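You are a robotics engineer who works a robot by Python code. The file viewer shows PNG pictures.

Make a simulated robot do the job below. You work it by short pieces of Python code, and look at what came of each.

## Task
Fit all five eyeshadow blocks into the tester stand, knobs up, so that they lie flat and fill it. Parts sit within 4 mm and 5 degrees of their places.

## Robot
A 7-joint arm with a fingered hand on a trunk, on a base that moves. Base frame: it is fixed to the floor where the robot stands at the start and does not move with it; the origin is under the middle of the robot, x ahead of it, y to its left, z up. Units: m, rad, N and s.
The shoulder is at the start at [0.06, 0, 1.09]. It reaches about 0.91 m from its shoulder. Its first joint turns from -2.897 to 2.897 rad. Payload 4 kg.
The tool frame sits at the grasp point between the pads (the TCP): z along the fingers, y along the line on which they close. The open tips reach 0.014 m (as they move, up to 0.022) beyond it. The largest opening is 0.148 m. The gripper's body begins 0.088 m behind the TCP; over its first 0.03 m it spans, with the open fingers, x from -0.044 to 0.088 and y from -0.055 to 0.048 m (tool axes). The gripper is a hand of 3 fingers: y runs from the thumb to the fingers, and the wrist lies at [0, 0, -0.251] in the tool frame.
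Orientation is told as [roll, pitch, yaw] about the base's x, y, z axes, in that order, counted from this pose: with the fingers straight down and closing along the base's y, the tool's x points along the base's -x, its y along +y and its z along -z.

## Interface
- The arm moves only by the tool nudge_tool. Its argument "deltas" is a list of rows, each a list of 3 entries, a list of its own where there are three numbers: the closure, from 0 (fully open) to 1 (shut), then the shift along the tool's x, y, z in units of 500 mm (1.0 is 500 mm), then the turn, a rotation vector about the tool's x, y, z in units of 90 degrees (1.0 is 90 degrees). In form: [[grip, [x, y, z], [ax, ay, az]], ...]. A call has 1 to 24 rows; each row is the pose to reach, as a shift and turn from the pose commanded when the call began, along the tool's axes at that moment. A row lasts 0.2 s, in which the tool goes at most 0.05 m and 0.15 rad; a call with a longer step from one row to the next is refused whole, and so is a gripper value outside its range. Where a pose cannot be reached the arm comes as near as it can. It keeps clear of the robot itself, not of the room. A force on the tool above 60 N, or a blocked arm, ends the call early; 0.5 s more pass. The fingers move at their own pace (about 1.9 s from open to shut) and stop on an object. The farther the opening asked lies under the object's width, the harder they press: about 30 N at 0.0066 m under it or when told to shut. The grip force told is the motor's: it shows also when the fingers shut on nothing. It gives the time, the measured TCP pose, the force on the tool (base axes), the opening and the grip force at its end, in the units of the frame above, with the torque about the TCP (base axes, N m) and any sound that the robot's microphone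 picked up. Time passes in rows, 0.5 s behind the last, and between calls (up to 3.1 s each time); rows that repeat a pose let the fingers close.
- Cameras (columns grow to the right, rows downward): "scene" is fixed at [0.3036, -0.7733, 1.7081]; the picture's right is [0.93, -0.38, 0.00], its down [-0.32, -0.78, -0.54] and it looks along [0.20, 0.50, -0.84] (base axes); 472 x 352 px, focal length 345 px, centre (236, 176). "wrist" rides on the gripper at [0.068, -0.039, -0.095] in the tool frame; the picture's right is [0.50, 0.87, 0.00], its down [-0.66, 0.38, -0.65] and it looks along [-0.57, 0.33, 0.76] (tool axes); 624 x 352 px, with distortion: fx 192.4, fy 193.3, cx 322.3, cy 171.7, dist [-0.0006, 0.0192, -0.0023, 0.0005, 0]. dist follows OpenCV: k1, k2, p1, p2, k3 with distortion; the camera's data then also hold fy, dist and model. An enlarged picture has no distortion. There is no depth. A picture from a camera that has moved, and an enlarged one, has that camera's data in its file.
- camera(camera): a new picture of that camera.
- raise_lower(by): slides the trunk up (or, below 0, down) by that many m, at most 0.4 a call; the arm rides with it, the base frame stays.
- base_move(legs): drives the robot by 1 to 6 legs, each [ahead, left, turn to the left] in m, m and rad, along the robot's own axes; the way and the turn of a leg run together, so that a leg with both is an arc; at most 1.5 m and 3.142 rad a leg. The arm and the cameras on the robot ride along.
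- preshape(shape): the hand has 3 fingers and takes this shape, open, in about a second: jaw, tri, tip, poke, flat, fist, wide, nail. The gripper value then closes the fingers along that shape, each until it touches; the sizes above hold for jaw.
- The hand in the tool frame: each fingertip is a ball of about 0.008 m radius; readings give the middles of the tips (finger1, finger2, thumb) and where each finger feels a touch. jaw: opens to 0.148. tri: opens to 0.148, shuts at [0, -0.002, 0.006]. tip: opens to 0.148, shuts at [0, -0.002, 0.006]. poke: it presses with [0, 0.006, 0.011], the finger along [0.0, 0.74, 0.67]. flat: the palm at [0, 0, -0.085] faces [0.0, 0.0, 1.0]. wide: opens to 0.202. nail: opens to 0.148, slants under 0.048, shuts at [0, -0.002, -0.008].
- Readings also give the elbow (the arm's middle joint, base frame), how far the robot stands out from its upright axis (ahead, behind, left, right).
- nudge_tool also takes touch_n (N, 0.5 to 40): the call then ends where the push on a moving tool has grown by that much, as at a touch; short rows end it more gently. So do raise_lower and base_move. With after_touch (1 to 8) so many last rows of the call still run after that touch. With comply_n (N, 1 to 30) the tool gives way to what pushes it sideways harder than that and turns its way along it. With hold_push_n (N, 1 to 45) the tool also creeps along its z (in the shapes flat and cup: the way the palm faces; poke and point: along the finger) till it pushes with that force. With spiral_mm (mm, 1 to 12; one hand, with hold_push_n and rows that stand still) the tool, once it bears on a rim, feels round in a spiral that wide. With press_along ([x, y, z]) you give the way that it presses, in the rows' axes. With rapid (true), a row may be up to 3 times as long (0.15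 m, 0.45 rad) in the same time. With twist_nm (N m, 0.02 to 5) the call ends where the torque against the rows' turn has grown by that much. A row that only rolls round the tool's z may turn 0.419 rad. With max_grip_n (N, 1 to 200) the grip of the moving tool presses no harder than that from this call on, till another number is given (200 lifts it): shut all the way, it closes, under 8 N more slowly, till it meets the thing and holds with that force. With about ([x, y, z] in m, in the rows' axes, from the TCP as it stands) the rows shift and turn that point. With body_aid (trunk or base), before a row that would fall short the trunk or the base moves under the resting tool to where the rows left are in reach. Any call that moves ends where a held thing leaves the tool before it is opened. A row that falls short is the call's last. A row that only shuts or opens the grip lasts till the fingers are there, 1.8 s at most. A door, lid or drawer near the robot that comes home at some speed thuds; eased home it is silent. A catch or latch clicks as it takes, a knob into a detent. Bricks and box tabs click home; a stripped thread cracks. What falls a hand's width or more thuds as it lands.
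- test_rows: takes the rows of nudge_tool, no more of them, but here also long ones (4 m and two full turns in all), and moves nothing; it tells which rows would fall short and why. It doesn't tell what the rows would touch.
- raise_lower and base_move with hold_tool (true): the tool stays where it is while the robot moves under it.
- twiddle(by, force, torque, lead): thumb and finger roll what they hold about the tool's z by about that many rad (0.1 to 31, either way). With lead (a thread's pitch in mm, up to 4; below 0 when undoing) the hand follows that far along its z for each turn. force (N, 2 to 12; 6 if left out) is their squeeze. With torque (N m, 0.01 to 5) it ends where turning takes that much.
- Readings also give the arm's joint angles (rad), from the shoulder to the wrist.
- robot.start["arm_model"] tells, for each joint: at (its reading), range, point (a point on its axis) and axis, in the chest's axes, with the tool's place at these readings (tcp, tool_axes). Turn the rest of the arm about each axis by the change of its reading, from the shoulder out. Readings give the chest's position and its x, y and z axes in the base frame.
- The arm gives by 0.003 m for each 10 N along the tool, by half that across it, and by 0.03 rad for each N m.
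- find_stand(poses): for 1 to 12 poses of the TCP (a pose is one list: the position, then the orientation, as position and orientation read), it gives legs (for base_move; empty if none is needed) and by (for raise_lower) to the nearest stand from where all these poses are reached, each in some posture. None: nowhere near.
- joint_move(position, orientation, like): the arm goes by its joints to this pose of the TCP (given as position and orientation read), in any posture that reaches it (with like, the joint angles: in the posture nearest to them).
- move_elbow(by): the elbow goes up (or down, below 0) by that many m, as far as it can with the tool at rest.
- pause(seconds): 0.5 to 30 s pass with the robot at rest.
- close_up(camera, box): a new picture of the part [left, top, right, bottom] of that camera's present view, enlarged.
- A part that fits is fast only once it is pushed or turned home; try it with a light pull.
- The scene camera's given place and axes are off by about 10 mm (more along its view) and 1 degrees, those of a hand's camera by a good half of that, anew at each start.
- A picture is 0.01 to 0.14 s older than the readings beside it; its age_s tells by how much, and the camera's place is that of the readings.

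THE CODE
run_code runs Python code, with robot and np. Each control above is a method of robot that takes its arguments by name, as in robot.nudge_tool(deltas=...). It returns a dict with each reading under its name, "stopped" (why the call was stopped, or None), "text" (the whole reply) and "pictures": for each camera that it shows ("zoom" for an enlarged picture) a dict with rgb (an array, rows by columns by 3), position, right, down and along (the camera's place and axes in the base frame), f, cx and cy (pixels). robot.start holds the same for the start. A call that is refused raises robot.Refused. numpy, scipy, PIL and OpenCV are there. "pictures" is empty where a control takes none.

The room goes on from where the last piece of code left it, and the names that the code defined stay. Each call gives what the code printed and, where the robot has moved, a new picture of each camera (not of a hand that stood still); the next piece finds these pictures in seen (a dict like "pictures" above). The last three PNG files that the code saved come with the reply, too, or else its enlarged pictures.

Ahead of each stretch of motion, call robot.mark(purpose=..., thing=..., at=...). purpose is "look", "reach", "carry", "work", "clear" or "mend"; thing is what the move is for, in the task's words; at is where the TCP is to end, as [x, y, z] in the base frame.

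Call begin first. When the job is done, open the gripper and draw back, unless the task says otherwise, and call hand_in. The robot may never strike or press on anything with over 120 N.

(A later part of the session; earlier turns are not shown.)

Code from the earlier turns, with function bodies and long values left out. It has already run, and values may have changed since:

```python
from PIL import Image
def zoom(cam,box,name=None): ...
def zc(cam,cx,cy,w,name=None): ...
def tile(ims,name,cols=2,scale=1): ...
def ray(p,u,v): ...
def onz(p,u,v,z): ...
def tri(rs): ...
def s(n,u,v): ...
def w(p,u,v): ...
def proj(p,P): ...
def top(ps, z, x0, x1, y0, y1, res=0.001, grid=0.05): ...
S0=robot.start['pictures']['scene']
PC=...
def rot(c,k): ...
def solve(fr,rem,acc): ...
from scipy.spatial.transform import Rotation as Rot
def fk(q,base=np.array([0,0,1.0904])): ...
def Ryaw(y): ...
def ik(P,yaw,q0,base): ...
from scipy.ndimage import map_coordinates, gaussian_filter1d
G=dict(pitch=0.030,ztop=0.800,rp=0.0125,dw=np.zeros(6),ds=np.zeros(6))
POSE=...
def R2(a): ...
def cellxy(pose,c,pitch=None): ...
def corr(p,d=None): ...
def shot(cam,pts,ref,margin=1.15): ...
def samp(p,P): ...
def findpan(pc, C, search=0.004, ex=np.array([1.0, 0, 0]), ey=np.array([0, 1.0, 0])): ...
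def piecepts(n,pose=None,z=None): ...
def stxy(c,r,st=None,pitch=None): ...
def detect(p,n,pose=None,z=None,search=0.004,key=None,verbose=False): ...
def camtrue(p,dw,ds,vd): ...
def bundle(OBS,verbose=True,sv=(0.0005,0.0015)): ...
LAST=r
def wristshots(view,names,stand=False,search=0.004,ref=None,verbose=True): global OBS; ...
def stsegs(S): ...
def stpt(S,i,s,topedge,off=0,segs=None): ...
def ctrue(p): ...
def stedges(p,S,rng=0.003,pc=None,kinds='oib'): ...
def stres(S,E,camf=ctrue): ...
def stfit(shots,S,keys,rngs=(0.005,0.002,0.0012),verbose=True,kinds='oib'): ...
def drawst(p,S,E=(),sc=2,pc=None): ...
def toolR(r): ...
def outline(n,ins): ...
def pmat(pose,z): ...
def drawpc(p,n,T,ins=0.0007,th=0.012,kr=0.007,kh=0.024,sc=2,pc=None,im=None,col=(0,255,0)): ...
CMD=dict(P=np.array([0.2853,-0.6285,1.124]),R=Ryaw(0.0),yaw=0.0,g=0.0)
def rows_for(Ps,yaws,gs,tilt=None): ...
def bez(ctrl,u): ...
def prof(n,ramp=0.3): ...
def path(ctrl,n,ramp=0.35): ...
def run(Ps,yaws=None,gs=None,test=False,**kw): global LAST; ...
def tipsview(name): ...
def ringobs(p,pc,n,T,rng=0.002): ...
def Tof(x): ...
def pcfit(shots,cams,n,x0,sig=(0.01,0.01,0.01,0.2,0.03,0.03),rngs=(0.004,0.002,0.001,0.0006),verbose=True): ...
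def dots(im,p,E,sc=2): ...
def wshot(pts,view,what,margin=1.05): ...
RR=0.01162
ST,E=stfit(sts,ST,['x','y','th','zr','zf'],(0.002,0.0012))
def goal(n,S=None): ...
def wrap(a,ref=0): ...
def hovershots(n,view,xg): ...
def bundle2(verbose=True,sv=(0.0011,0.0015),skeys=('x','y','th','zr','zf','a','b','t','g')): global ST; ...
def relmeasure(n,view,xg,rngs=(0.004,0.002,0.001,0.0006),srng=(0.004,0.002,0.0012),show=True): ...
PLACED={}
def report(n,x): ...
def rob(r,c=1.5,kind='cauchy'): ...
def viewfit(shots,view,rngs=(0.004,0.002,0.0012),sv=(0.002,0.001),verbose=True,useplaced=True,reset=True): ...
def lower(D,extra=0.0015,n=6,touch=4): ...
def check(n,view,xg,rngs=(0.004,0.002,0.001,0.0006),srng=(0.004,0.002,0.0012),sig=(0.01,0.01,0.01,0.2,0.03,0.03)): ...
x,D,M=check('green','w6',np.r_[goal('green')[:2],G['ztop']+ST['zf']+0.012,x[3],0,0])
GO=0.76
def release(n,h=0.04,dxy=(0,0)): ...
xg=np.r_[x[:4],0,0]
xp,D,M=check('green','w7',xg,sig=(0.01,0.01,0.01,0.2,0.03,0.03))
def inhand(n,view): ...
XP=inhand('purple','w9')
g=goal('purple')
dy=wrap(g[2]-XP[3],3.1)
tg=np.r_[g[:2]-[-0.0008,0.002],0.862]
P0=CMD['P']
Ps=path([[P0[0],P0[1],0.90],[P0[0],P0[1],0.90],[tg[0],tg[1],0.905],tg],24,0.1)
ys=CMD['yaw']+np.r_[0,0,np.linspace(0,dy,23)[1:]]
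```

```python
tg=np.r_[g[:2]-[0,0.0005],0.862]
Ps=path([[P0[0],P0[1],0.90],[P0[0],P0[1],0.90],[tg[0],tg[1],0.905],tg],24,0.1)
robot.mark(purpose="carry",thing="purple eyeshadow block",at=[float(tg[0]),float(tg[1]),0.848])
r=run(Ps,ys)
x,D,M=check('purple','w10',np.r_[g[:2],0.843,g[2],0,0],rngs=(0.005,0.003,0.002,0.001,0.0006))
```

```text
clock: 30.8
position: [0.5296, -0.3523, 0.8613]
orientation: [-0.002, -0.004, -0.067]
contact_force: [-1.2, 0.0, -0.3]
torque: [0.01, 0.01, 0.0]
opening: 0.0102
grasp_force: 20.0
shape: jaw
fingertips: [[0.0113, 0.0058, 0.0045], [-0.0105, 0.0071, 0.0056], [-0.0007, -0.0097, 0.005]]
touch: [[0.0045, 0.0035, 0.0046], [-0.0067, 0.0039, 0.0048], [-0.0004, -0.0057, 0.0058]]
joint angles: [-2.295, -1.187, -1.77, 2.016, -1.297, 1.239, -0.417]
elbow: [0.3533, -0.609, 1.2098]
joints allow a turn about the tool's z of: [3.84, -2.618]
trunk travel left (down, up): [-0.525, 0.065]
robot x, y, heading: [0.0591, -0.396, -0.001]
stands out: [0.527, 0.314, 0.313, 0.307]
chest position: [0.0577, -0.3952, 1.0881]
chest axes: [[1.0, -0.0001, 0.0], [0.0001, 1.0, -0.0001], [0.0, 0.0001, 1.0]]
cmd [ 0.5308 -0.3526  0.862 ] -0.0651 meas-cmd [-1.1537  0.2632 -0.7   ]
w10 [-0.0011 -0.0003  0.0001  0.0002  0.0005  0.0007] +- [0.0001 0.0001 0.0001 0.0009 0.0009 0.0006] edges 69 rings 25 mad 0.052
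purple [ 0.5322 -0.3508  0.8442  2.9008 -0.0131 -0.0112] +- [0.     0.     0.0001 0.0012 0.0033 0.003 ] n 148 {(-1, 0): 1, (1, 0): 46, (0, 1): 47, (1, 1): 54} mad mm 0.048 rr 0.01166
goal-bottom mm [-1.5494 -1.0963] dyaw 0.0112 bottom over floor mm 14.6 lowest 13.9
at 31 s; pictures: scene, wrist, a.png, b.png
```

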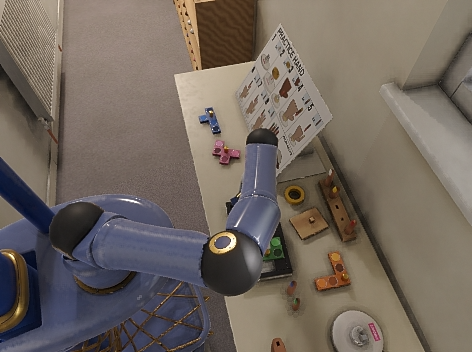

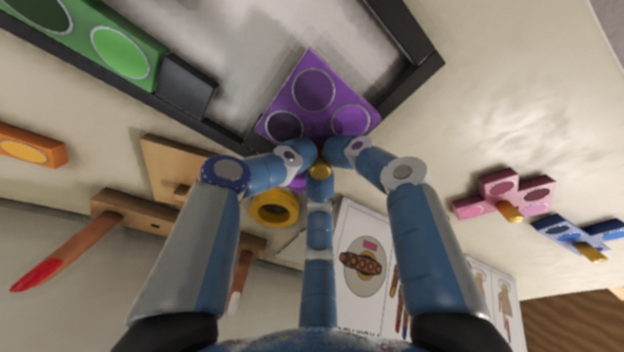

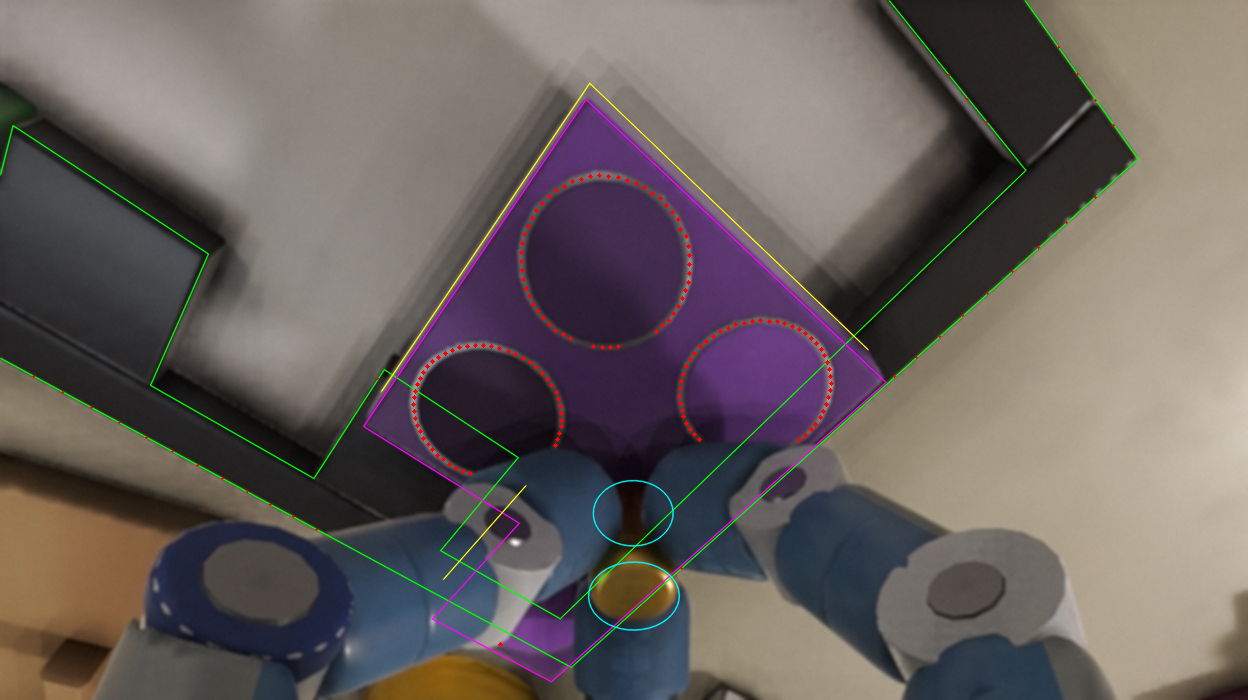

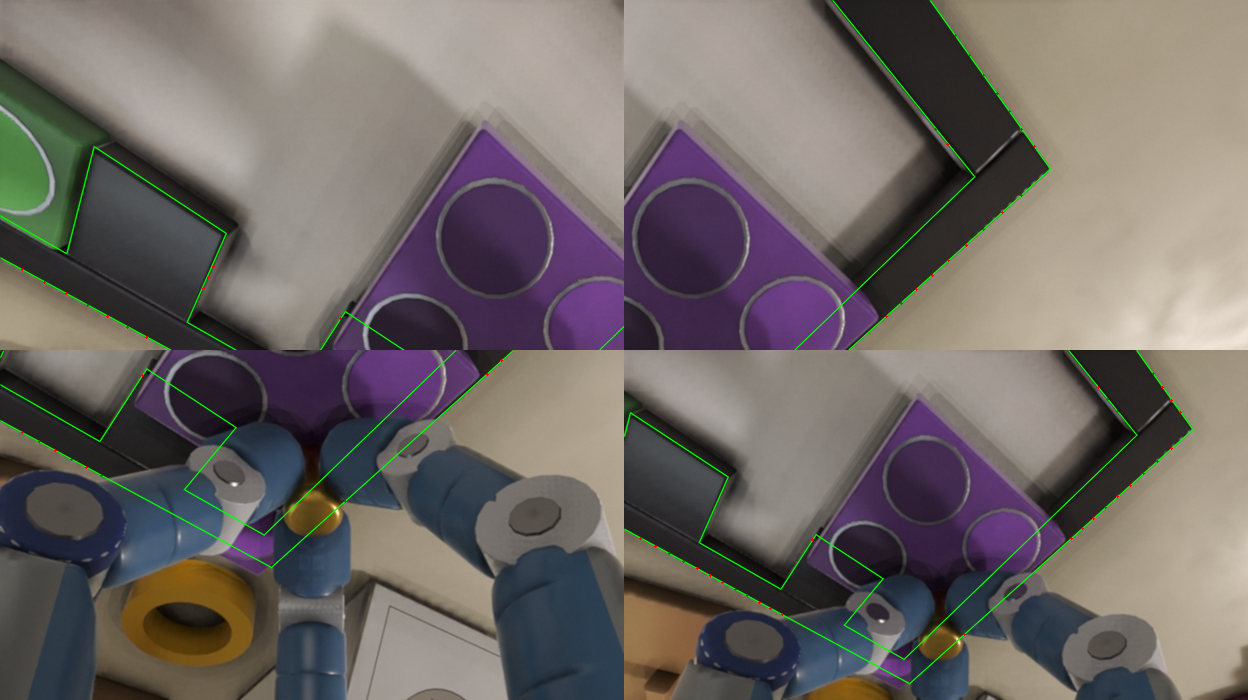

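```python
r=lower(D,n=7)
x,D,M=check('purple','w11',np.r_[g[:2],G['ztop']+ST['zf']+0.012,g[2],0,0])
```

```text
clock: 32.4
position: [0.5285, -0.3534, 0.8472]
orientation: [0.0, 0.0, -0.059]
contact_force: [0.8, 1.1, 2.0]
torque: [0.0, 0.01, 0.02]
opening: 0.0102
grasp_force: 20.3
shape: jaw
fingertips: [[0.0113, 0.0058, 0.0045], [-0.0105, 0.0071, 0.0056], [-0.0007, -0.0097, 0.005]]
touch: [[0.0053, 0.0044, 0.005], [-0.0067, 0.0043, 0.0049], [-0.0006, -0.0062, 0.0049]]
joint angles: [-2.297, -1.206, -1.799, 2.023, -1.326, 1.216, -0.421]
elbow: [0.3557, -0.6076, 1.2024]
joints allow a turn about the tool's z of: [3.84, -2.618]
trunk travel left (down, up): [-0.525, 0.065]
robot x, y, heading: [0.0591, -0.396, -0.001]
stands out: [0.525, 0.314, 0.313, 0.307]
chest position: [0.0577, -0.3952, 1.0881]
chest axes: [[1.0, 0.0, 0.0], [0.0, 1.0, -0.0001], [0.0, 0.0001, 1.0]]
cmd [ 0.5292 -0.3537  0.8459] -0.0539 meas-cmd [-0.7044  0.2595  1.3122]
w11 [-0.     -0.0005 -0.0001  0.0003 -0.0015  0.0018] +- [0.0001 0.0001 0.0001 0.0009 0.0009 0.0007] edges 87 rings 0 mad 0.073
purple [ 0.5309 -0.3523  0.8292  2.9061 -0.0074  0.0173] +- [0.     0.     0.0001 0.0011 0.0036 0.0037] n 149 {(-1, 0): 2, (1, 0): 45, (0, 1): 47, (1, 1): 55} mad mm 0.047 rr 0.01166
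goal-bottom mm [0.0722 0.3093] dyaw 0.0058 bottom over floor mm -0.4 lowest -1.2
at 32 s; pictures: scene, wrist, a.png, b.png
```

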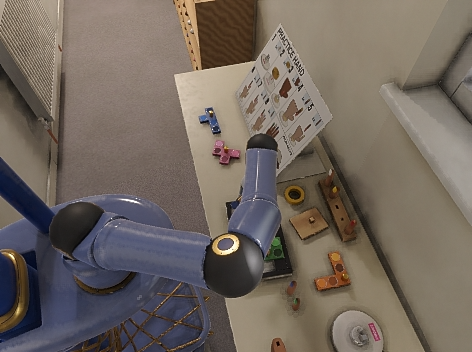

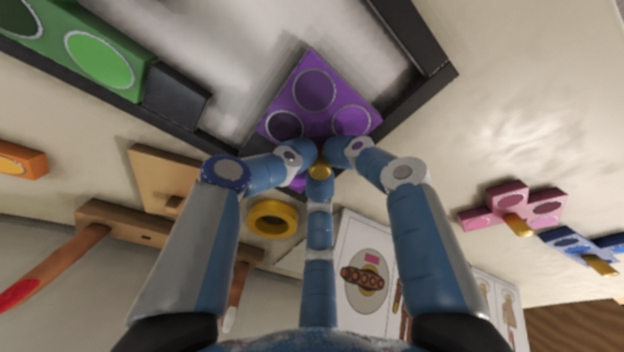

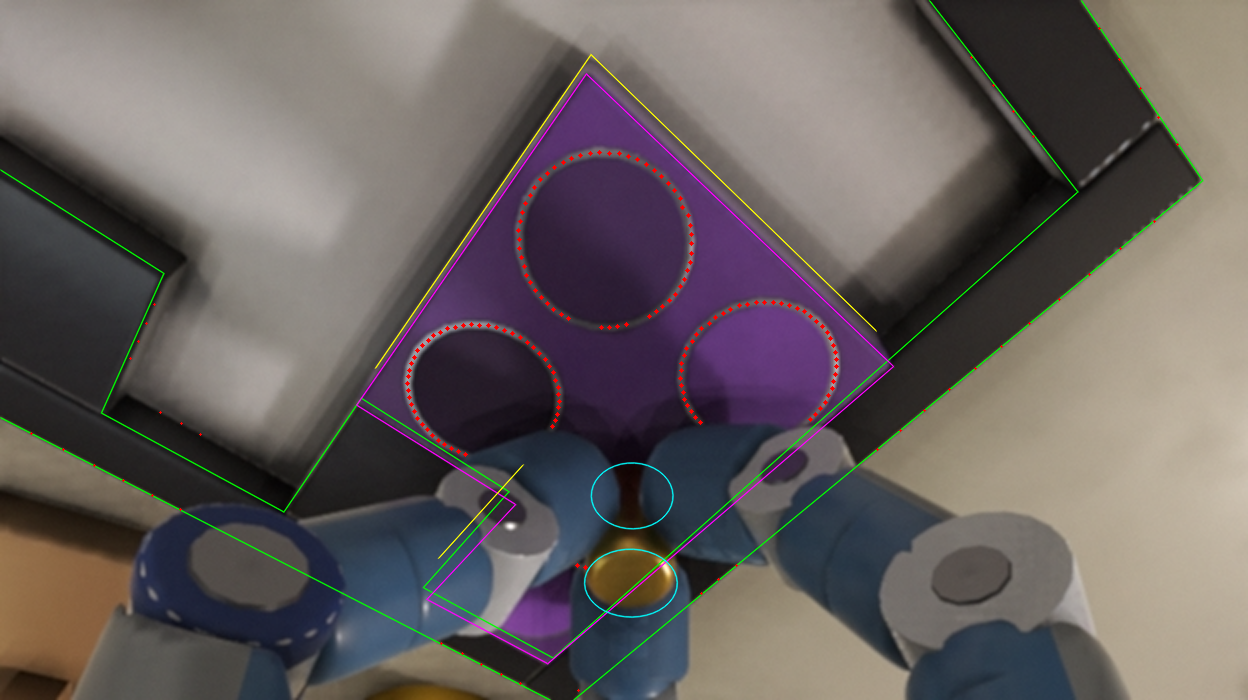

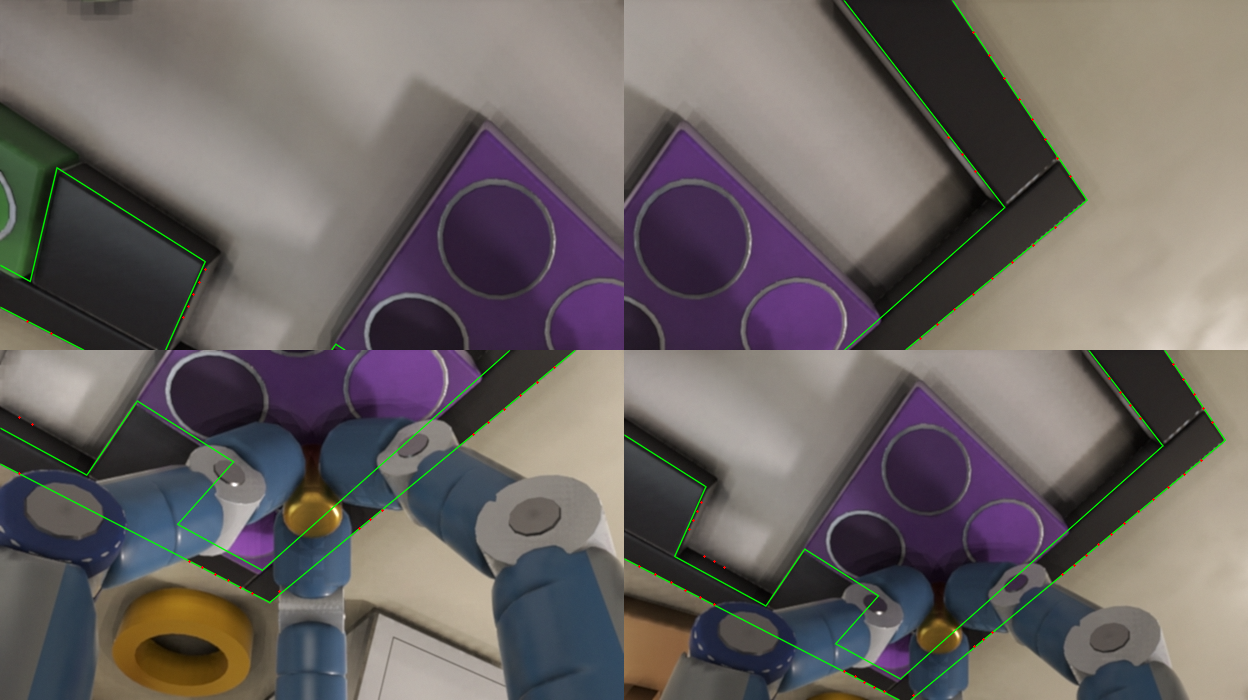

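```python
r=release('purple')
xp,D,M=check('purple','w12',np.r_[x[:4],0,0])
PLACED['purple']=np.r_[xp[:2],G['ztop']+ST['zf']+0.012,xp[3],0,0]
sc_=corr(S0)
A_=onz(sc_,417,340,0.80);B_=onz(sc_,333,175,0.80);print('table back edge',A_,B_)
nw=np.cross(B_-A_,[0,0,1]);nw/=np.linalg.norm(nw)
for uv in[(383,97),(470,220),(400,90)]:
    o_,d_=ray(sc_,*uv)
    for off in(-0.04,0.02): print(uv,off,o_+d_*((A_-o_)@nw+off)/(d_@nw))
tg=np.r_[np.array(POSE['orange'][:2])-[0.001,0.0012],0.831];P0=CMD['P']
Ps=path([[P0[0]+0.02,P0[1]-0.06,0.925],[tg[0]-0.01,tg[1]+0.04,0.93],[tg[0],tg[1],0.925],[tg[0],tg[1],0.89],tg],14,0.4)
print(Ps);run(Ps,test=True)
```

```text
clock: 34.8
position: [0.5277, -0.3512, 0.8863]
orientation: [0.0, -0.002, -0.05]
contact_force: [0.4, 0.4, 0.5]
torque: [-0.01, -0.05, 0.05]
opening: 0.0352
grasp_force: 0.1
shape: jaw
fingertips: [[0.0226, 0.0135, 0.0061], [-0.0221, 0.0127, 0.0059], [0.0, -0.0263, 0.0063]]
joint angles: [-2.274, -1.147, -1.719, 2.018, -1.239, 1.267, -0.454]
elbow: [0.3453, -0.6074, 1.224]
joints allow a turn about the tool's z of: [4.014, -2.618]
trunk travel left (down, up): [-0.525, 0.065]
robot x, y, heading: [0.0591, -0.396, -0.001]
stands out: [0.532, 0.314, 0.313, 0.307]
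chest position: [0.0578, -0.3952, 1.0881]
chest axes: [[1.0, -0.0001, 0.0], [0.0001, 1.0, -0.0001], [0.0, 0.0001, 1.0]]
cmd [ 0.5292 -0.3537  0.8859] -0.0539 meas-cmd [-1.5044  2.4595  0.4122]
w12 [-0.0004  0.0007 -0.0008  0.0004 -0.0002  0.0016] +- [0.0001 0.0001 0.0001 0.0009 0.0008 0.0005] edges 112 rings 53 mad 0.045
purple [ 0.5308 -0.3524  0.8297  2.906  -0.0058  0.0162] +- [0.     0.     0.0001 0.0007 0.0026 0.0026] n 197 {(-1, 0): 18, (1, 0): 60, (0, 1): 60, (1, 1): 59} mad mm 0.054 rr 0.01164
goal-bottom mm [0.103  0.4055] dyaw 0.0059 bottom over floor mm 0.1 lowest -0.7
table back edge [ 0.7464 -0.8208  0.8   ] [ 0.8083 -0.3297  0.8   ]
(383, 97) -0.04 [ 0.7571 -0.4156  1.2276]
(383, 97) 0.02 [ 0.8242 -0.3629  1.1569]
(470, 220) -0.04 [ 0.7223 -0.6924  1.2264]
(470, 220) 0.02 [ 0.7843 -0.6801  1.1556]
(400, 90) -0.04 [ 0.7533 -0.4462  1.2731]
(400, 90) 0.02 [ 0.8198 -0.398   1.2091]
[[ 0.5303 -0.3569  0.8879]
 [ 0.5341 -0.3668  0.8929]
 [ 0.5413 -0.3837  0.8994]
 [ 0.5524 -0.4079  0.9062]
 [ 0.5674 -0.4392  0.9124]
 [ 0.5861 -0.4777  0.9174]
 [ 0.6054 -0.517   0.92  ]
 [ 0.6245 -0.5564  0.9191]
 [ 0.6425 -0.5948  0.9118]
 [ 0.6539 -0.6208  0.8922]
 [ 0.6568 -0.6283  0.8662]
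 [ 0.6571 -0.6293  0.8467]
 [ 0.6571 -0.6294  0.8349]
 [ 0.6571 -0.6294  0.831 ]]
every row is in reach
fingertips at the last pose, as now bent (base frame): [[0.636, -0.614, 0.825], [0.68, -0.617, 0.825], [0.656, -0.654, 0.825]]
at 35 s; pictures: scene, wrist, a.png, b.png
```

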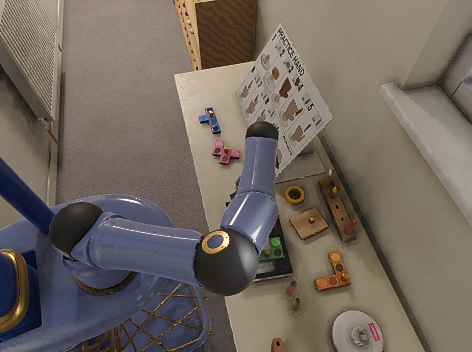

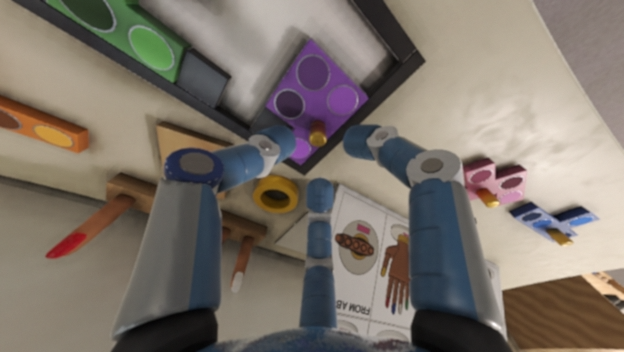

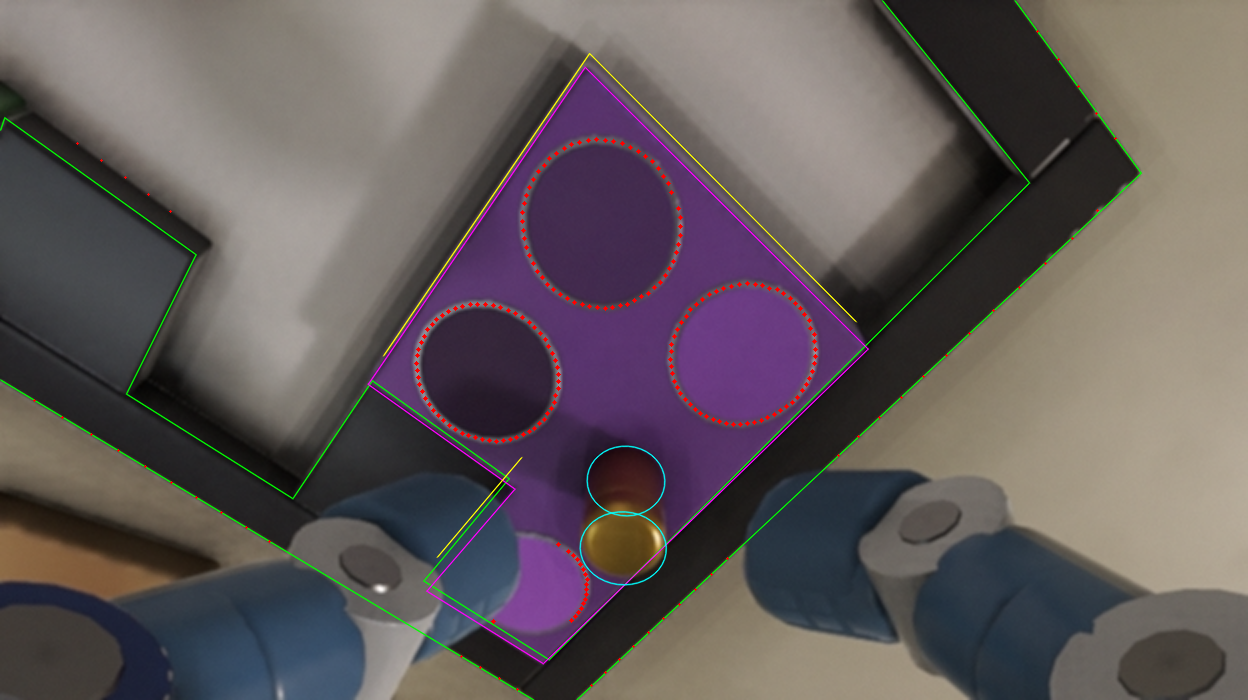

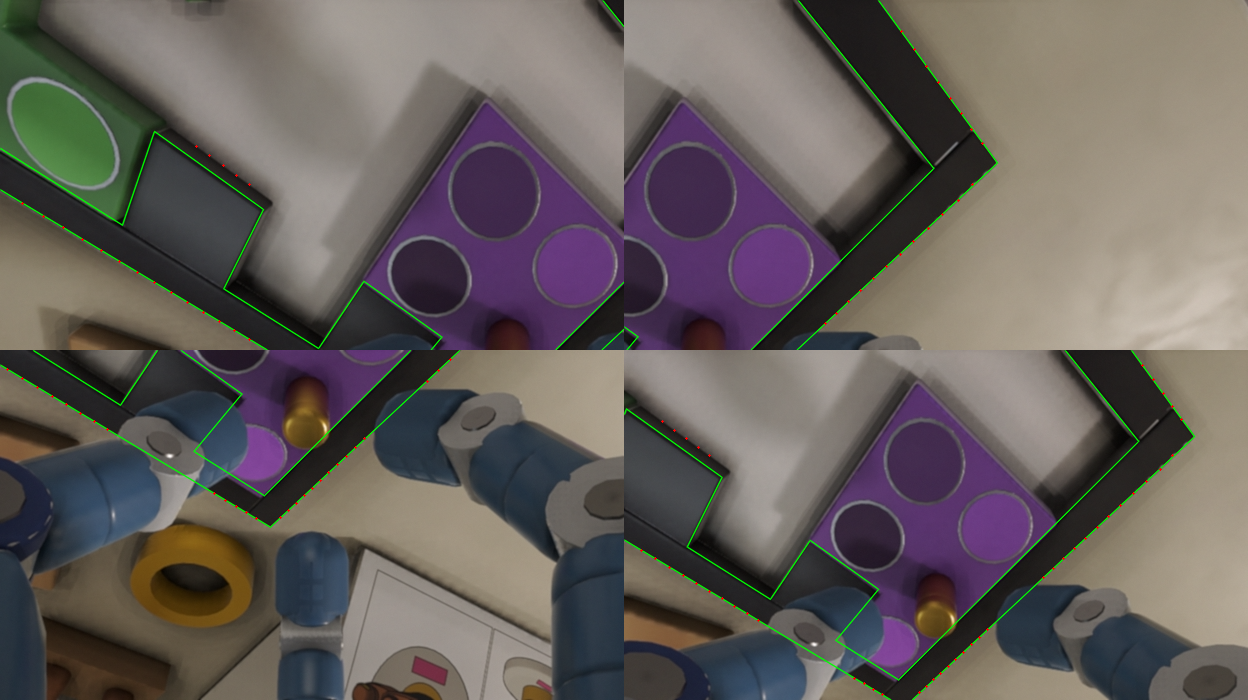

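```python
Ps=path([[P0[0]+0.02,P0[1]-0.06,0.92],[tg[0]-0.02,tg[1]+0.04,0.915],[tg[0],tg[1],0.905],[tg[0],tg[1],0.885],tg],14,0.4)
robot.mark(purpose="reach",thing="orange eyeshadow block",at=[float(v) for v in tg])
r=run(Ps)
xx=inhand('orange','w13')
```

```text
clock: 37.9
position: [0.6557, -0.6299, 0.8292]
orientation: [0.001, 0.0, -0.05]
contact_force: [0.5, 0.1, 0.8]
torque: [0.0, -0.01, -0.01]
opening: 0.0352
grasp_force: 0.0
shape: jaw
fingertips: [[0.0226, 0.0135, 0.0061], [-0.0221, 0.0127, 0.0059], [0.0, -0.0263, 0.0063]]
joint angles: [-2.208, -1.312, -2.007, 1.196, -1.155, 1.279, -1.379]
elbow: [0.3416, -0.6433, 1.1603]
joints allow a turn about the tool's z of: [4.538, -1.571]
trunk travel left (down, up): [-0.525, 0.065]
robot x, y, heading: [0.0591, -0.396, -0.001]
stands out: [0.661, 0.314, 0.313, 0.324]
chest position: [0.0579, -0.3953, 1.0879]
chest axes: [[1.0, -0.0001, -0.0002], [0.0001, 1.0, 0.0], [0.0002, 0.0, 1.0]]
cmd [ 0.6571 -0.6294  0.831 ] -0.0539 meas-cmd [-1.4347 -0.5122 -1.8   ]
orange [ 0.6605 -0.6277  0.8104 -0.1792  0.021   0.0208] +- [0.     0.0001 0.0002 0.0014 0.0064 0.0038] n 70 {(-1, 0): 30, (-2, 0): 27, (0, 1): 13, (0, 2): 0} mad mm 0.043 rr 0.01164
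moved by [2.3189 0.4913] turned 0.0034082306005908947 block-cmd [  3.3189   1.6913 -20.6308]
at 38 s; pictures: scene, wrist, a.png
```

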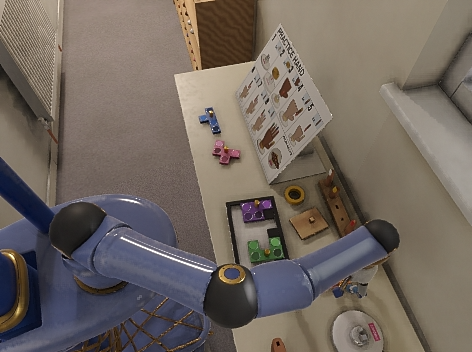

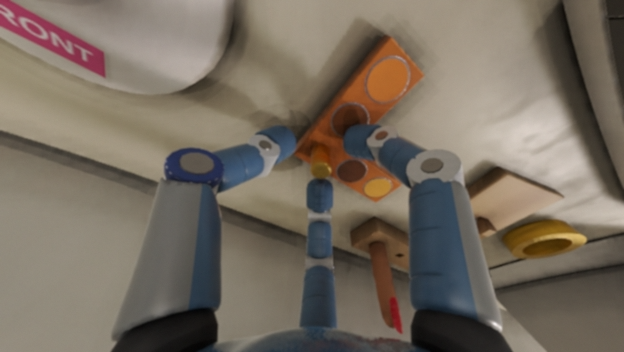

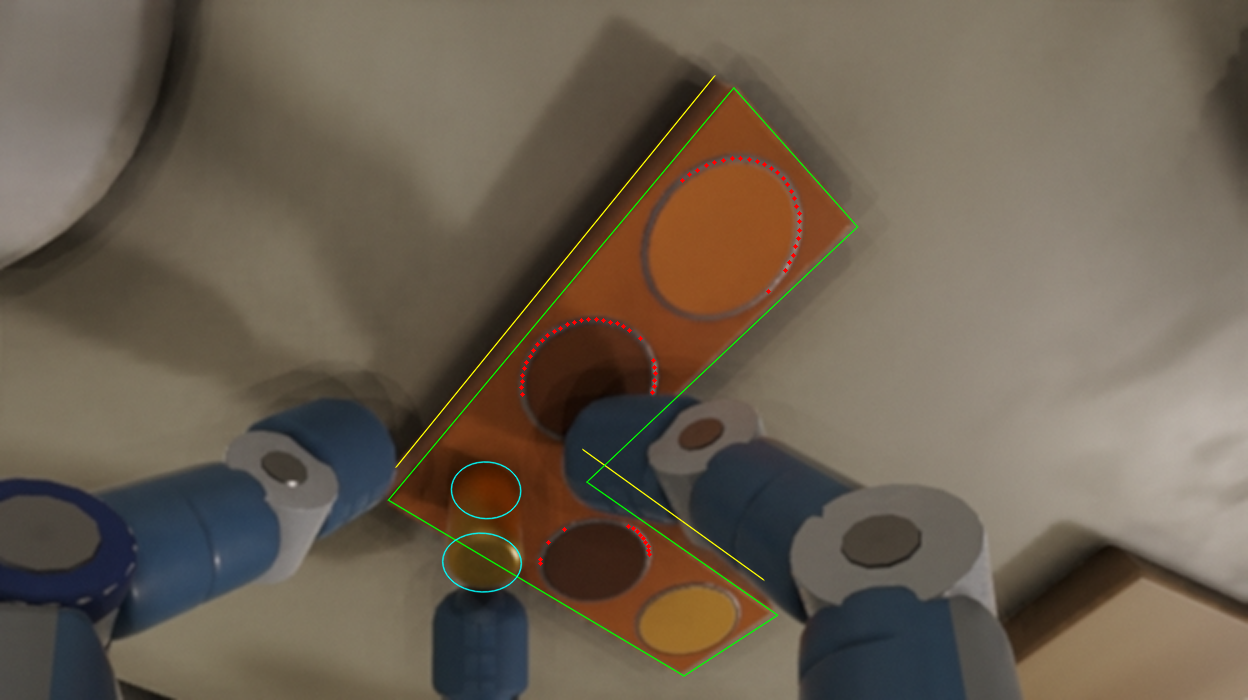

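```python
def ringobs(p,pc,n,T,rng=0.002):
    out=[];th=np.linspace(0,2*np.pi,60,endpoint=False);dr=0.00004;offs=np.arange(-rng-0.0015,rng+0.0015,dr)
    for c in PC[n][1:]:
        C=np.r_[np.array(c)*0.03,0];D=np.c_[np.cos(th),np.sin(th),0*th]
        P=C+D[:,None,:]*(RR+offs)[None,:,None];I,ok=samp(pc,P@T[:3,:3].T+T[:3,3])
        I=gaussian_filter1d(I,2,axis=1);m=int(0.001/dr)
        dI=gaussian_filter1d(I,3,axis=1,order=1);mn=I.min(2);sat=np.ptp(I,axis=2)/(I.max(2)+8)
        for a in range(len(th)):
            if not ok[a].all(): continue
            js=np.arange(m+12,len(offs)-m-12)
            sc=np.minimum(np.linalg.norm(I[a,js]-I[a,js-m],axis=1),np.linalg.norm(I[a,js]-I[a,js+m],axis=1))*(sat[a,js]<0.5)*(sat[a,js]<sat[a,js+m]-0.08)*(sat[a,js]<sat[a,js-m]-0.03)
            j=js[sc.argmax()]
            if sc.max()<16: continue
            gi=dI[a]@(I[a,j]-I[a,j-m]);go=-dI[a]@(I[a,j]-I[a,j+m])
            ji=j-m+gi[j-m:j+1].argmax();jo=j+go[j:j+m+1].argmax()
            wd=(jo-ji)*dr
            if not 0.0006<wd<0.0017: continue
            rr=RR+(offs[ji]+offs[jo])/2
            f=lambda t,r_:T[:3,:3]@(C+r_*np.array([np.cos(t),np.sin(t),0]))+T[:3,3]
            uv,d=proj(pc,f(th[a],rr));uv2,_=proj(pc,f(th[a]+0.01,rr));tg=(uv2-uv)/np.linalg.norm(uv2-uv)
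            out.append(dict(p=p,pc=pc,X=C+RR*D[a],uv=uv,nr=np.array([-tg[1],tg[0]]),d=d,wd=wd,rr=rr,c=c))
    return out
r=run([CMD['P']],gs=1.0,max_grip_n=28)
XO=inhand('orange','w14')
g=goal('orange');dy=wrap(g[2]-XO[3],-1.6);print(g,dy)
tg=np.r_[g[:2]-[0.001,0.0],0.869];P0=CMD['P']
Ps=path([[P0[0],P0[1],0.93],[P0[0]-0.02,P0[1]+0.04,0.99],[0.56,-0.49,0.99],[tg[0],tg[1]+0.01,1.0],[tg[0],tg[1],0.94],tg],20,0.25)
ys=CMD['yaw']+dy*np.r_[0,0,prof(15,0.2),1,1,1]
def clear(n,Ps,ys,byaw,obs):
    # least distance of the block's outline to posts, where its underside is below their tops
    for nm,(ox,oy,oz) in obs.items():
        best=(9,None)
        for i,(P,y) in enumerate(zip(Ps,ys)):
            T=pmat([P[0],P[1],byaw+y-CMD['yaw']],0);pts=np.vstack([np.linspace(A,B,8) for A,B,_ in outline(n,0)])@T[:2,:2].T+T[:2,3]
            dh=np.hypot(*(pts-[ox,oy]).T).min()-0.009;dv=P[2]-0.035-oz
            dd=np.hypot(max(dh,0),max(dv,0))
            if dd<best[0]: best=(round(dd,3),i)
        print(nm,best,end='; ')
    print()
print(np.c_[Ps,ys],np.abs(np.diff(ys)).max())
POSTS=dict(bluef=(0.512,-0.607,0.912),greenf=(0.506,-0.645,0.89),redf=(0.74,-0.52,0.92),gknob=(*PLACED['green'][:2],0.852),pknob=(*PLACED['purple'][:2],0.852))
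clear('orange',Ps,ys,XO[3],POSTS);run(Ps,ys,test=True)
```

```text
clock: 39.5
position: [0.6557, -0.6299, 0.8289]
orientation: [0.0, -0.002, -0.05]
contact_force: [-0.3, 1.1, 0.6]
mean force: [0.19, -0.09, -0.02]
torque: [0.03, -0.02, -0.03]
opening: 0.0093
grasp_force: 27.6
shape: jaw
fingertips: [[0.0101, 0.0062, 0.0048], [-0.012, 0.0057, 0.0053], [0.0, -0.0086, 0.0052]]
touch: [[0.0061, 0.0031, 0.0061], [-0.0071, 0.0052, 0.0047], [0.0011, -0.0053, 0.0054]]
joint angles: [-2.208, -1.314, -2.007, 1.196, -1.157, 1.278, -1.377]
elbow: [0.3416, -0.6433, 1.1603]
joints allow a turn about the tool's z of: [4.538, -1.571]
trunk travel left (down, up): [-0.525, 0.065]
robot x, y, heading: [0.0591, -0.396, -0.001]
stands out: [0.653, 0.314, 0.313, 0.324]
chest position: [0.0578, -0.3953, 1.0879]
chest axes: [[1.0, -0.0001, -0.0001], [0.0001, 1.0, 0.0001], [0.0001, -0.0001, 1.0]]
cmd [ 0.6571 -0.6294  0.831 ] -0.0539 meas-cmd [-1.4347 -0.5122 -2.1   ]
orange [ 0.6605 -0.6277  0.8121 -0.1928 -0.0038  0.0034] +- [0.     0.0001 0.0003 0.0017 0.0041 0.0045] n 102 {(-1, 0): 38, (-2, 0): 60, (0, 1): 2, (0, 2): 2} mad mm 0.040 rr 0.01164
moved by [2.4036 0.4644] turned -0.010168682659018352 block-cmd [  3.4036   1.6644 -18.9195]
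[ 0.4314 -0.5137  4.4827] -1.607634623970434
[[ 0.6571 -0.6294  0.8338 -0.0539]
 [ 0.657  -0.6292  0.8423 -0.0539]
 [ 0.6565 -0.6282  0.8564 -0.0762]
 [ 0.6547 -0.6252  0.8759 -0.1432]
 [ 0.65   -0.6183  0.9    -0.2549]
 [ 0.6408 -0.6065  0.924  -0.3888]
 [ 0.627  -0.5916  0.9436 -0.5228]
 [ 0.6092 -0.5754  0.9584 -0.6568]
 [ 0.5882 -0.5595  0.9688 -0.7907]
 [ 0.5648 -0.5449  0.9751 -0.9247]
 [ 0.5397 -0.5323  0.9779 -1.0587]
 [ 0.5133 -0.5221  0.9767 -1.1926]
 [ 0.4866 -0.5148  0.9708 -1.3266]
 [ 0.4616 -0.511   0.9584 -1.4606]
 [ 0.4425 -0.5108  0.9378 -1.5722]
 [ 0.4335 -0.5121  0.9141 -1.6392]
 [ 0.4309 -0.5132  0.8945 -1.6615]
 [ 0.4304 -0.5136  0.8803 -1.6615]
 [ 0.4304 -0.5137  0.8718 -1.6615]
 [ 0.4304 -0.5137  0.869  -1.6615]] 0.13396955199753635
bluef (np.float64(0.053), 5); greenf (np.float64(0.067), 0); redf (np.float64(0.048), 5); gknob (np.float64(0.007), 17); pknob (np.float64(0.105), 16); 
every row is in reach
fingertips at the last pose, as now bent (base frame): [[0.437, -0.503, 0.864], [0.435, -0.525, 0.864], [0.421, -0.512, 0.864]]
at 40 s; pictures: scene, wrist, a.png
```

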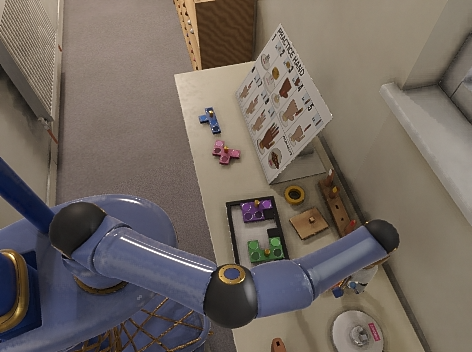

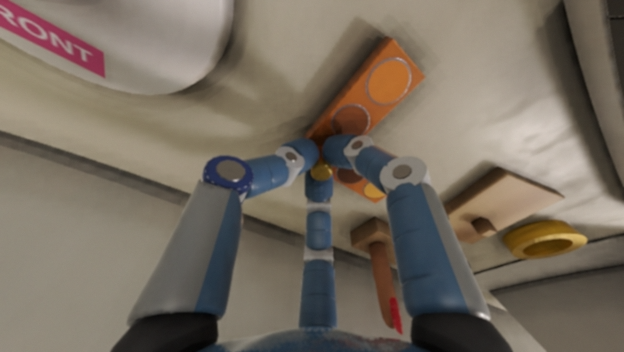

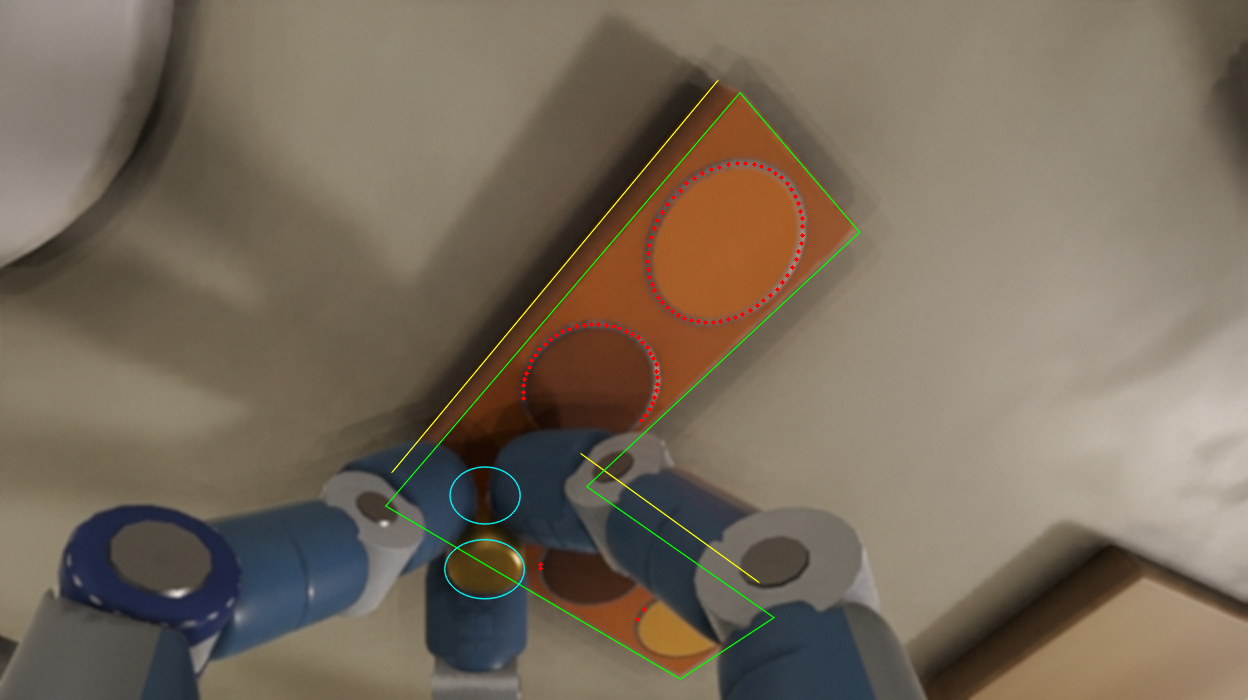

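```python
tg=np.r_[g[:2]-[0.0003,0.0],0.869]
Ps=path([[P0[0],P0[1],0.93],[P0[0]-0.02,P0[1]+0.04,0.99],[0.56,-0.49,0.99],[tg[0],tg[1]+0.01,1.0],[tg[0],tg[1],0.94],tg],20,0.25)
robot.mark(purpose="carry",thing="orange eyeshadow block",at=[float(tg[0]),float(tg[1]),0.848])
r=run(Ps,ys)
x,D,M=check('orange','w15',np.r_[g[:2],0.851,g[2],0,0],rngs=(0.005,0.003,0.002,0.001,0.0006))
```

```text
clock: 44.3
position: [0.4303, -0.512, 0.8693]
orientation: [0.002, -0.001, -1.663]
contact_force: [1.1, -0.4, -0.4]
torque: [-0.02, -0.02, 0.01]
opening: 0.01
grasp_force: 28.2
shape: jaw
fingertips: [[0.0101, 0.0062, 0.0048], [-0.012, 0.0057, 0.0053], [0.0, -0.0086, 0.0042]]
touch: [[0.0065, 0.0053, 0.0054], [-0.0083, 0.0052, 0.005], [-0.0004, -0.0038, 0.0039]]
joint angles: [-1.89, -0.621, -2.103, 2.309, -0.897, 0.698, 0.55]
elbow: [0.2153, -0.5859, 1.3538]
joints allow a turn about the tool's z of: [2.793, -3.84]
trunk travel left (down, up): [-0.525, 0.065]
robot x, y, heading: [0.0591, -0.396, -0.001]
stands out: [0.428, 0.314, 0.313, 0.307]
chest position: [0.0577, -0.3951, 1.0884]
chest axes: [[1.0, -0.0001, 0.0], [0.0001, 1.0, -0.0001], [0.0, 0.0001, 1.0]]
cmd [ 0.4311 -0.5137  0.869 ] -1.6615 meas-cmd [-0.7554  1.68    0.3   ]
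w15 [ 0.0002  0.0003  0.0006 -0.0016  0.0034 -0.0015] +- [0.     0.0001 0.0001 0.0008 0.0008 0.0006] edges 162 rings 200 mad 0.127
orange [ 0.4331 -0.5141  0.8523  4.4564 -0.0044  0.0788] +- [0.     0.     0.0001 0.0006 0.0015 0.0027] n 141 {(-1, 0): 46, (-2, 0): 60, (0, 1): 18, (0, 2): 17} mad mm 0.054 rr 0.01158
goal-bottom mm [-0.7957  0.4275] dyaw 0.0264 bottom over floor mm 22.8 lowest 16.8
at 44 s; pictures: scene, wrist, a.png, b.png
```

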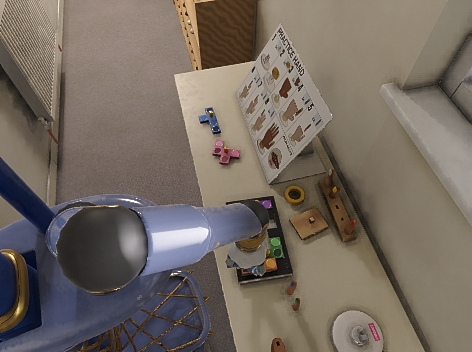

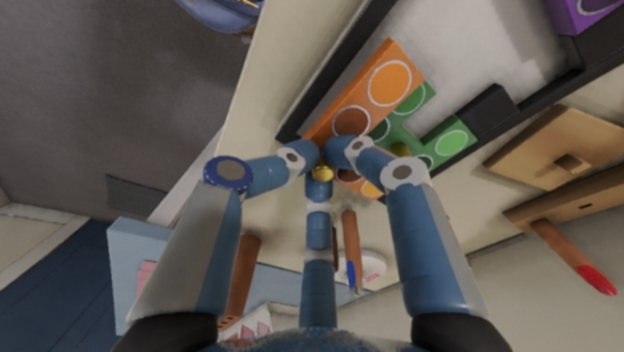

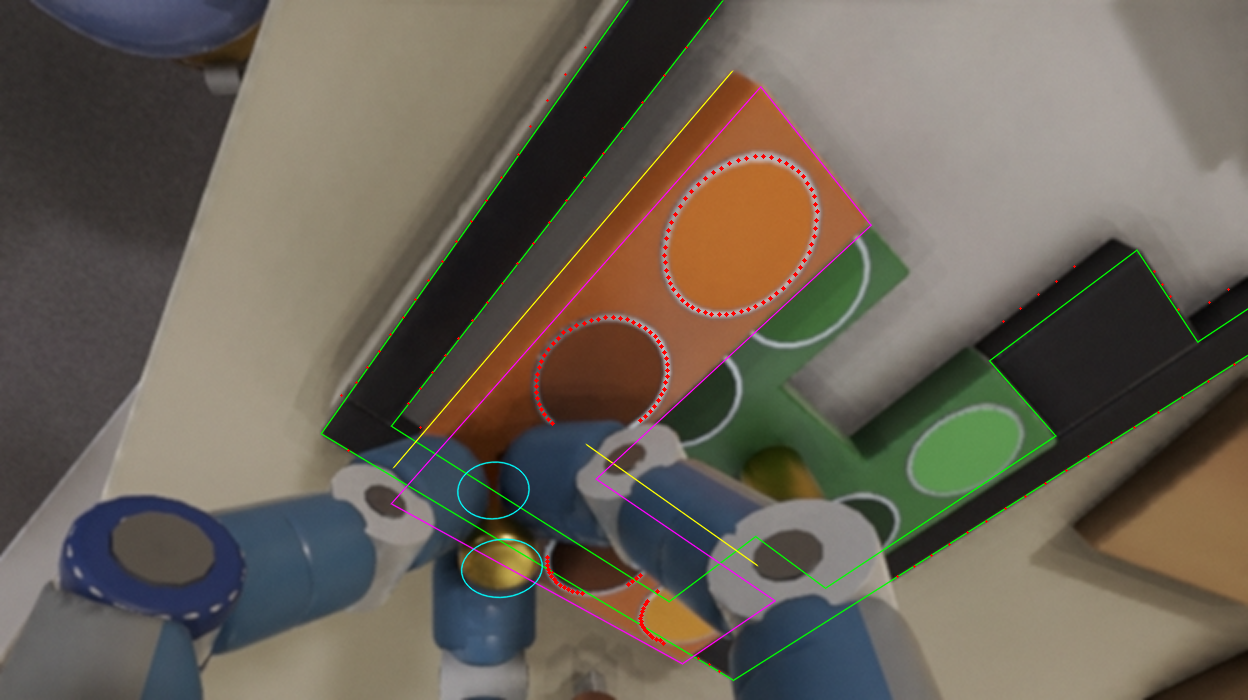

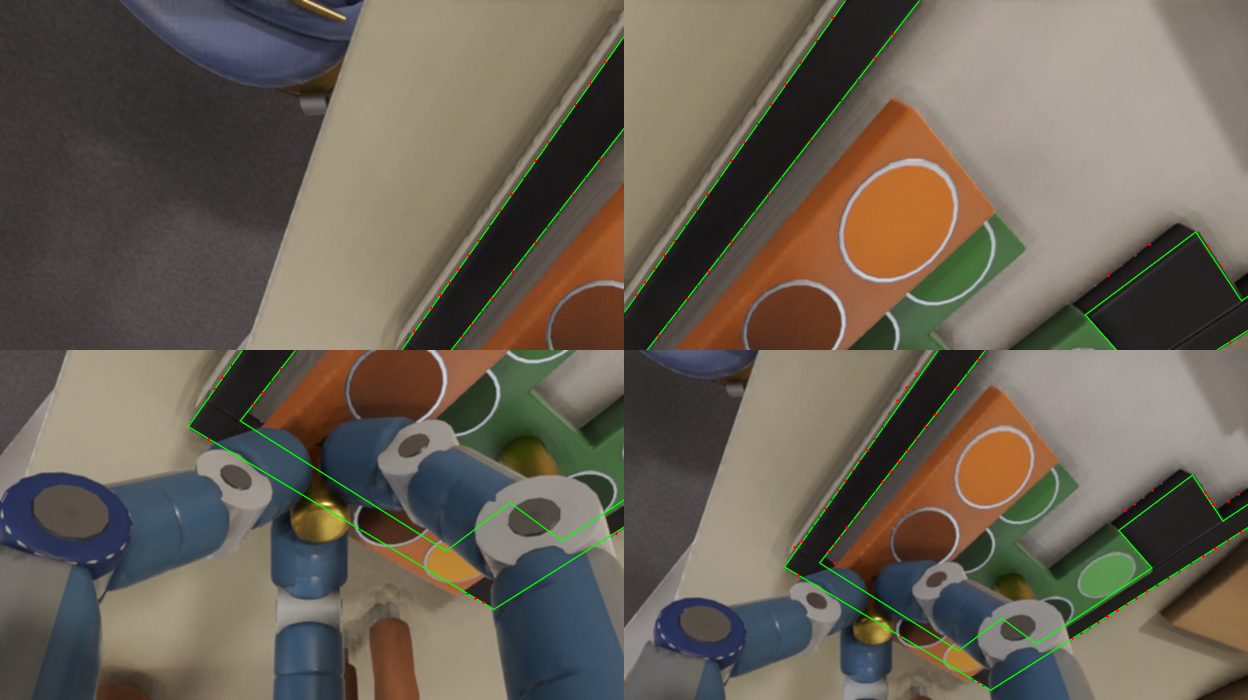

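```python
def runR(Ps,Rs,gs=None,**kw):
    global LAST
    gs=CMD['g'] if gs is None else gs
    rows=[[float(gs),[float(v) for v in CMD['R'].T@(np.array(P)-CMD['P'])/0.5],[float(v) for v in Rot.from_matrix(CMD['R'].T@R).as_rotvec()/(np.pi/2)]] for P,R in zip(Ps,Rs)]
    r=robot.nudge_tool(deltas=rows,**kw);LAST=r
    Rn=Rs[-1];xa=-Rn[:,0];CMD.update(P=np.array(Ps[-1],float),R=Rn,g=float(gs),yaw=wrap(np.arctan2(xa[1],xa[0]),CMD['yaw']))
    if r['stopped']: CMD['P'][2]=r['position'][2]
    print(r['text']);print('cmd',CMD['P'],round(CMD['yaw'],4))
    return r
def align(n,x,zb,ks,kz,level=0.9,off=(0,0),**kw):
    # bring the held block, seen at x, level over its place with its underside zb over the floor
    g=goal(n);xg=np.r_[g[:2]+off,G['ztop']+ST['zf']+zb+0.012,wrap(g[2],x[3]),x[4]*(1-level),x[5]*(1-level)]
    Tn,Tg=Tof(x),Tof(xg);dR=Rot.from_matrix(Tg[:3,:3]@Tn[:3,:3].T).as_rotvec()
    Bn=(Tn@[0,0,-0.012,1])[:3];Bg=np.r_[xg[:2],xg[2]-0.012]
    lever=np.array([0,0,CMD['P'][2]-Bn[2]]);Ps=[];Rs=[]
    for k,z in zip(ks,kz):
        Rk=Rot.from_rotvec(dR*k).as_matrix()
        Ps.append(CMD['P']+(Bg-Bn)*[k,k,z]+Rk@lever-lever);Rs.append(Rk@CMD['R'])
    return runR(Ps,Rs,**kw),xg
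r,xg=align('orange',x,0.0155,[.3,.7,.95,1],[.15,.5,.85,1])
x,D,M=check('orange','w16',xg,rngs=(0.003,0.002,0.001,0.0006))
```

```text
clock: 45.5
position: [0.4295, -0.5128, 0.862]
orientation: [0.068, 0.009, -1.636]
contact_force: [0.5, 0.3, -0.5]
torque: [0.0, 0.04, 0.0]
opening: 0.01
grasp_force: 28.3
shape: jaw
fingertips: [[0.0101, 0.0062, 0.0048], [-0.0124, 0.007, 0.0043], [0.0, -0.0086, 0.0042]]
touch: [[0.0063, 0.0049, 0.0046], [-0.0083, 0.0057, 0.0049], [0.0001, -0.0037, 0.0044]]
joint angles: [-1.862, -0.599, -2.117, 2.368, -0.969, 0.588, 0.571]
elbow: [0.2092, -0.5825, 1.3543]
joints allow a turn about the tool's z of: [2.793, -3.84]
trunk travel left (down, up): [-0.525, 0.065]
robot x, y, heading: [0.0591, -0.396, -0.001]
stands out: [0.413, 0.314, 0.313, 0.307]
chest position: [0.0578, -0.3953, 1.0884]
chest axes: [[1.0, -0.0001, 0.0], [0.0001, 1.0, 0.0], [0.0, 0.0, 1.0]]
cmd [ 0.4282 -0.5134  0.8617] -1.6348
w16 [-0.0008 -0.0002  0.0011 -0.0017  0.0014 -0.0001] +- [0.     0.0001 0.0001 0.0008 0.0008 0.0006] edges 115 rings 204 mad 0.099
orange [ 0.4328 -0.514   0.8462  4.4927 -0.0013  0.0069] +- [0.     0.     0.0001 0.0006 0.0014 0.0025] n 149 {(-1, 0): 46, (-2, 0): 60, (0, 1): 22, (0, 2): 21} mad mm 0.042 rr 0.01160
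goal-bottom mm [-1.3139  0.3413] dyaw -0.0099 bottom over floor mm 16.6 lowest 16.1
at 45 s; pictures: scene, wrist, a.png, b.png
```

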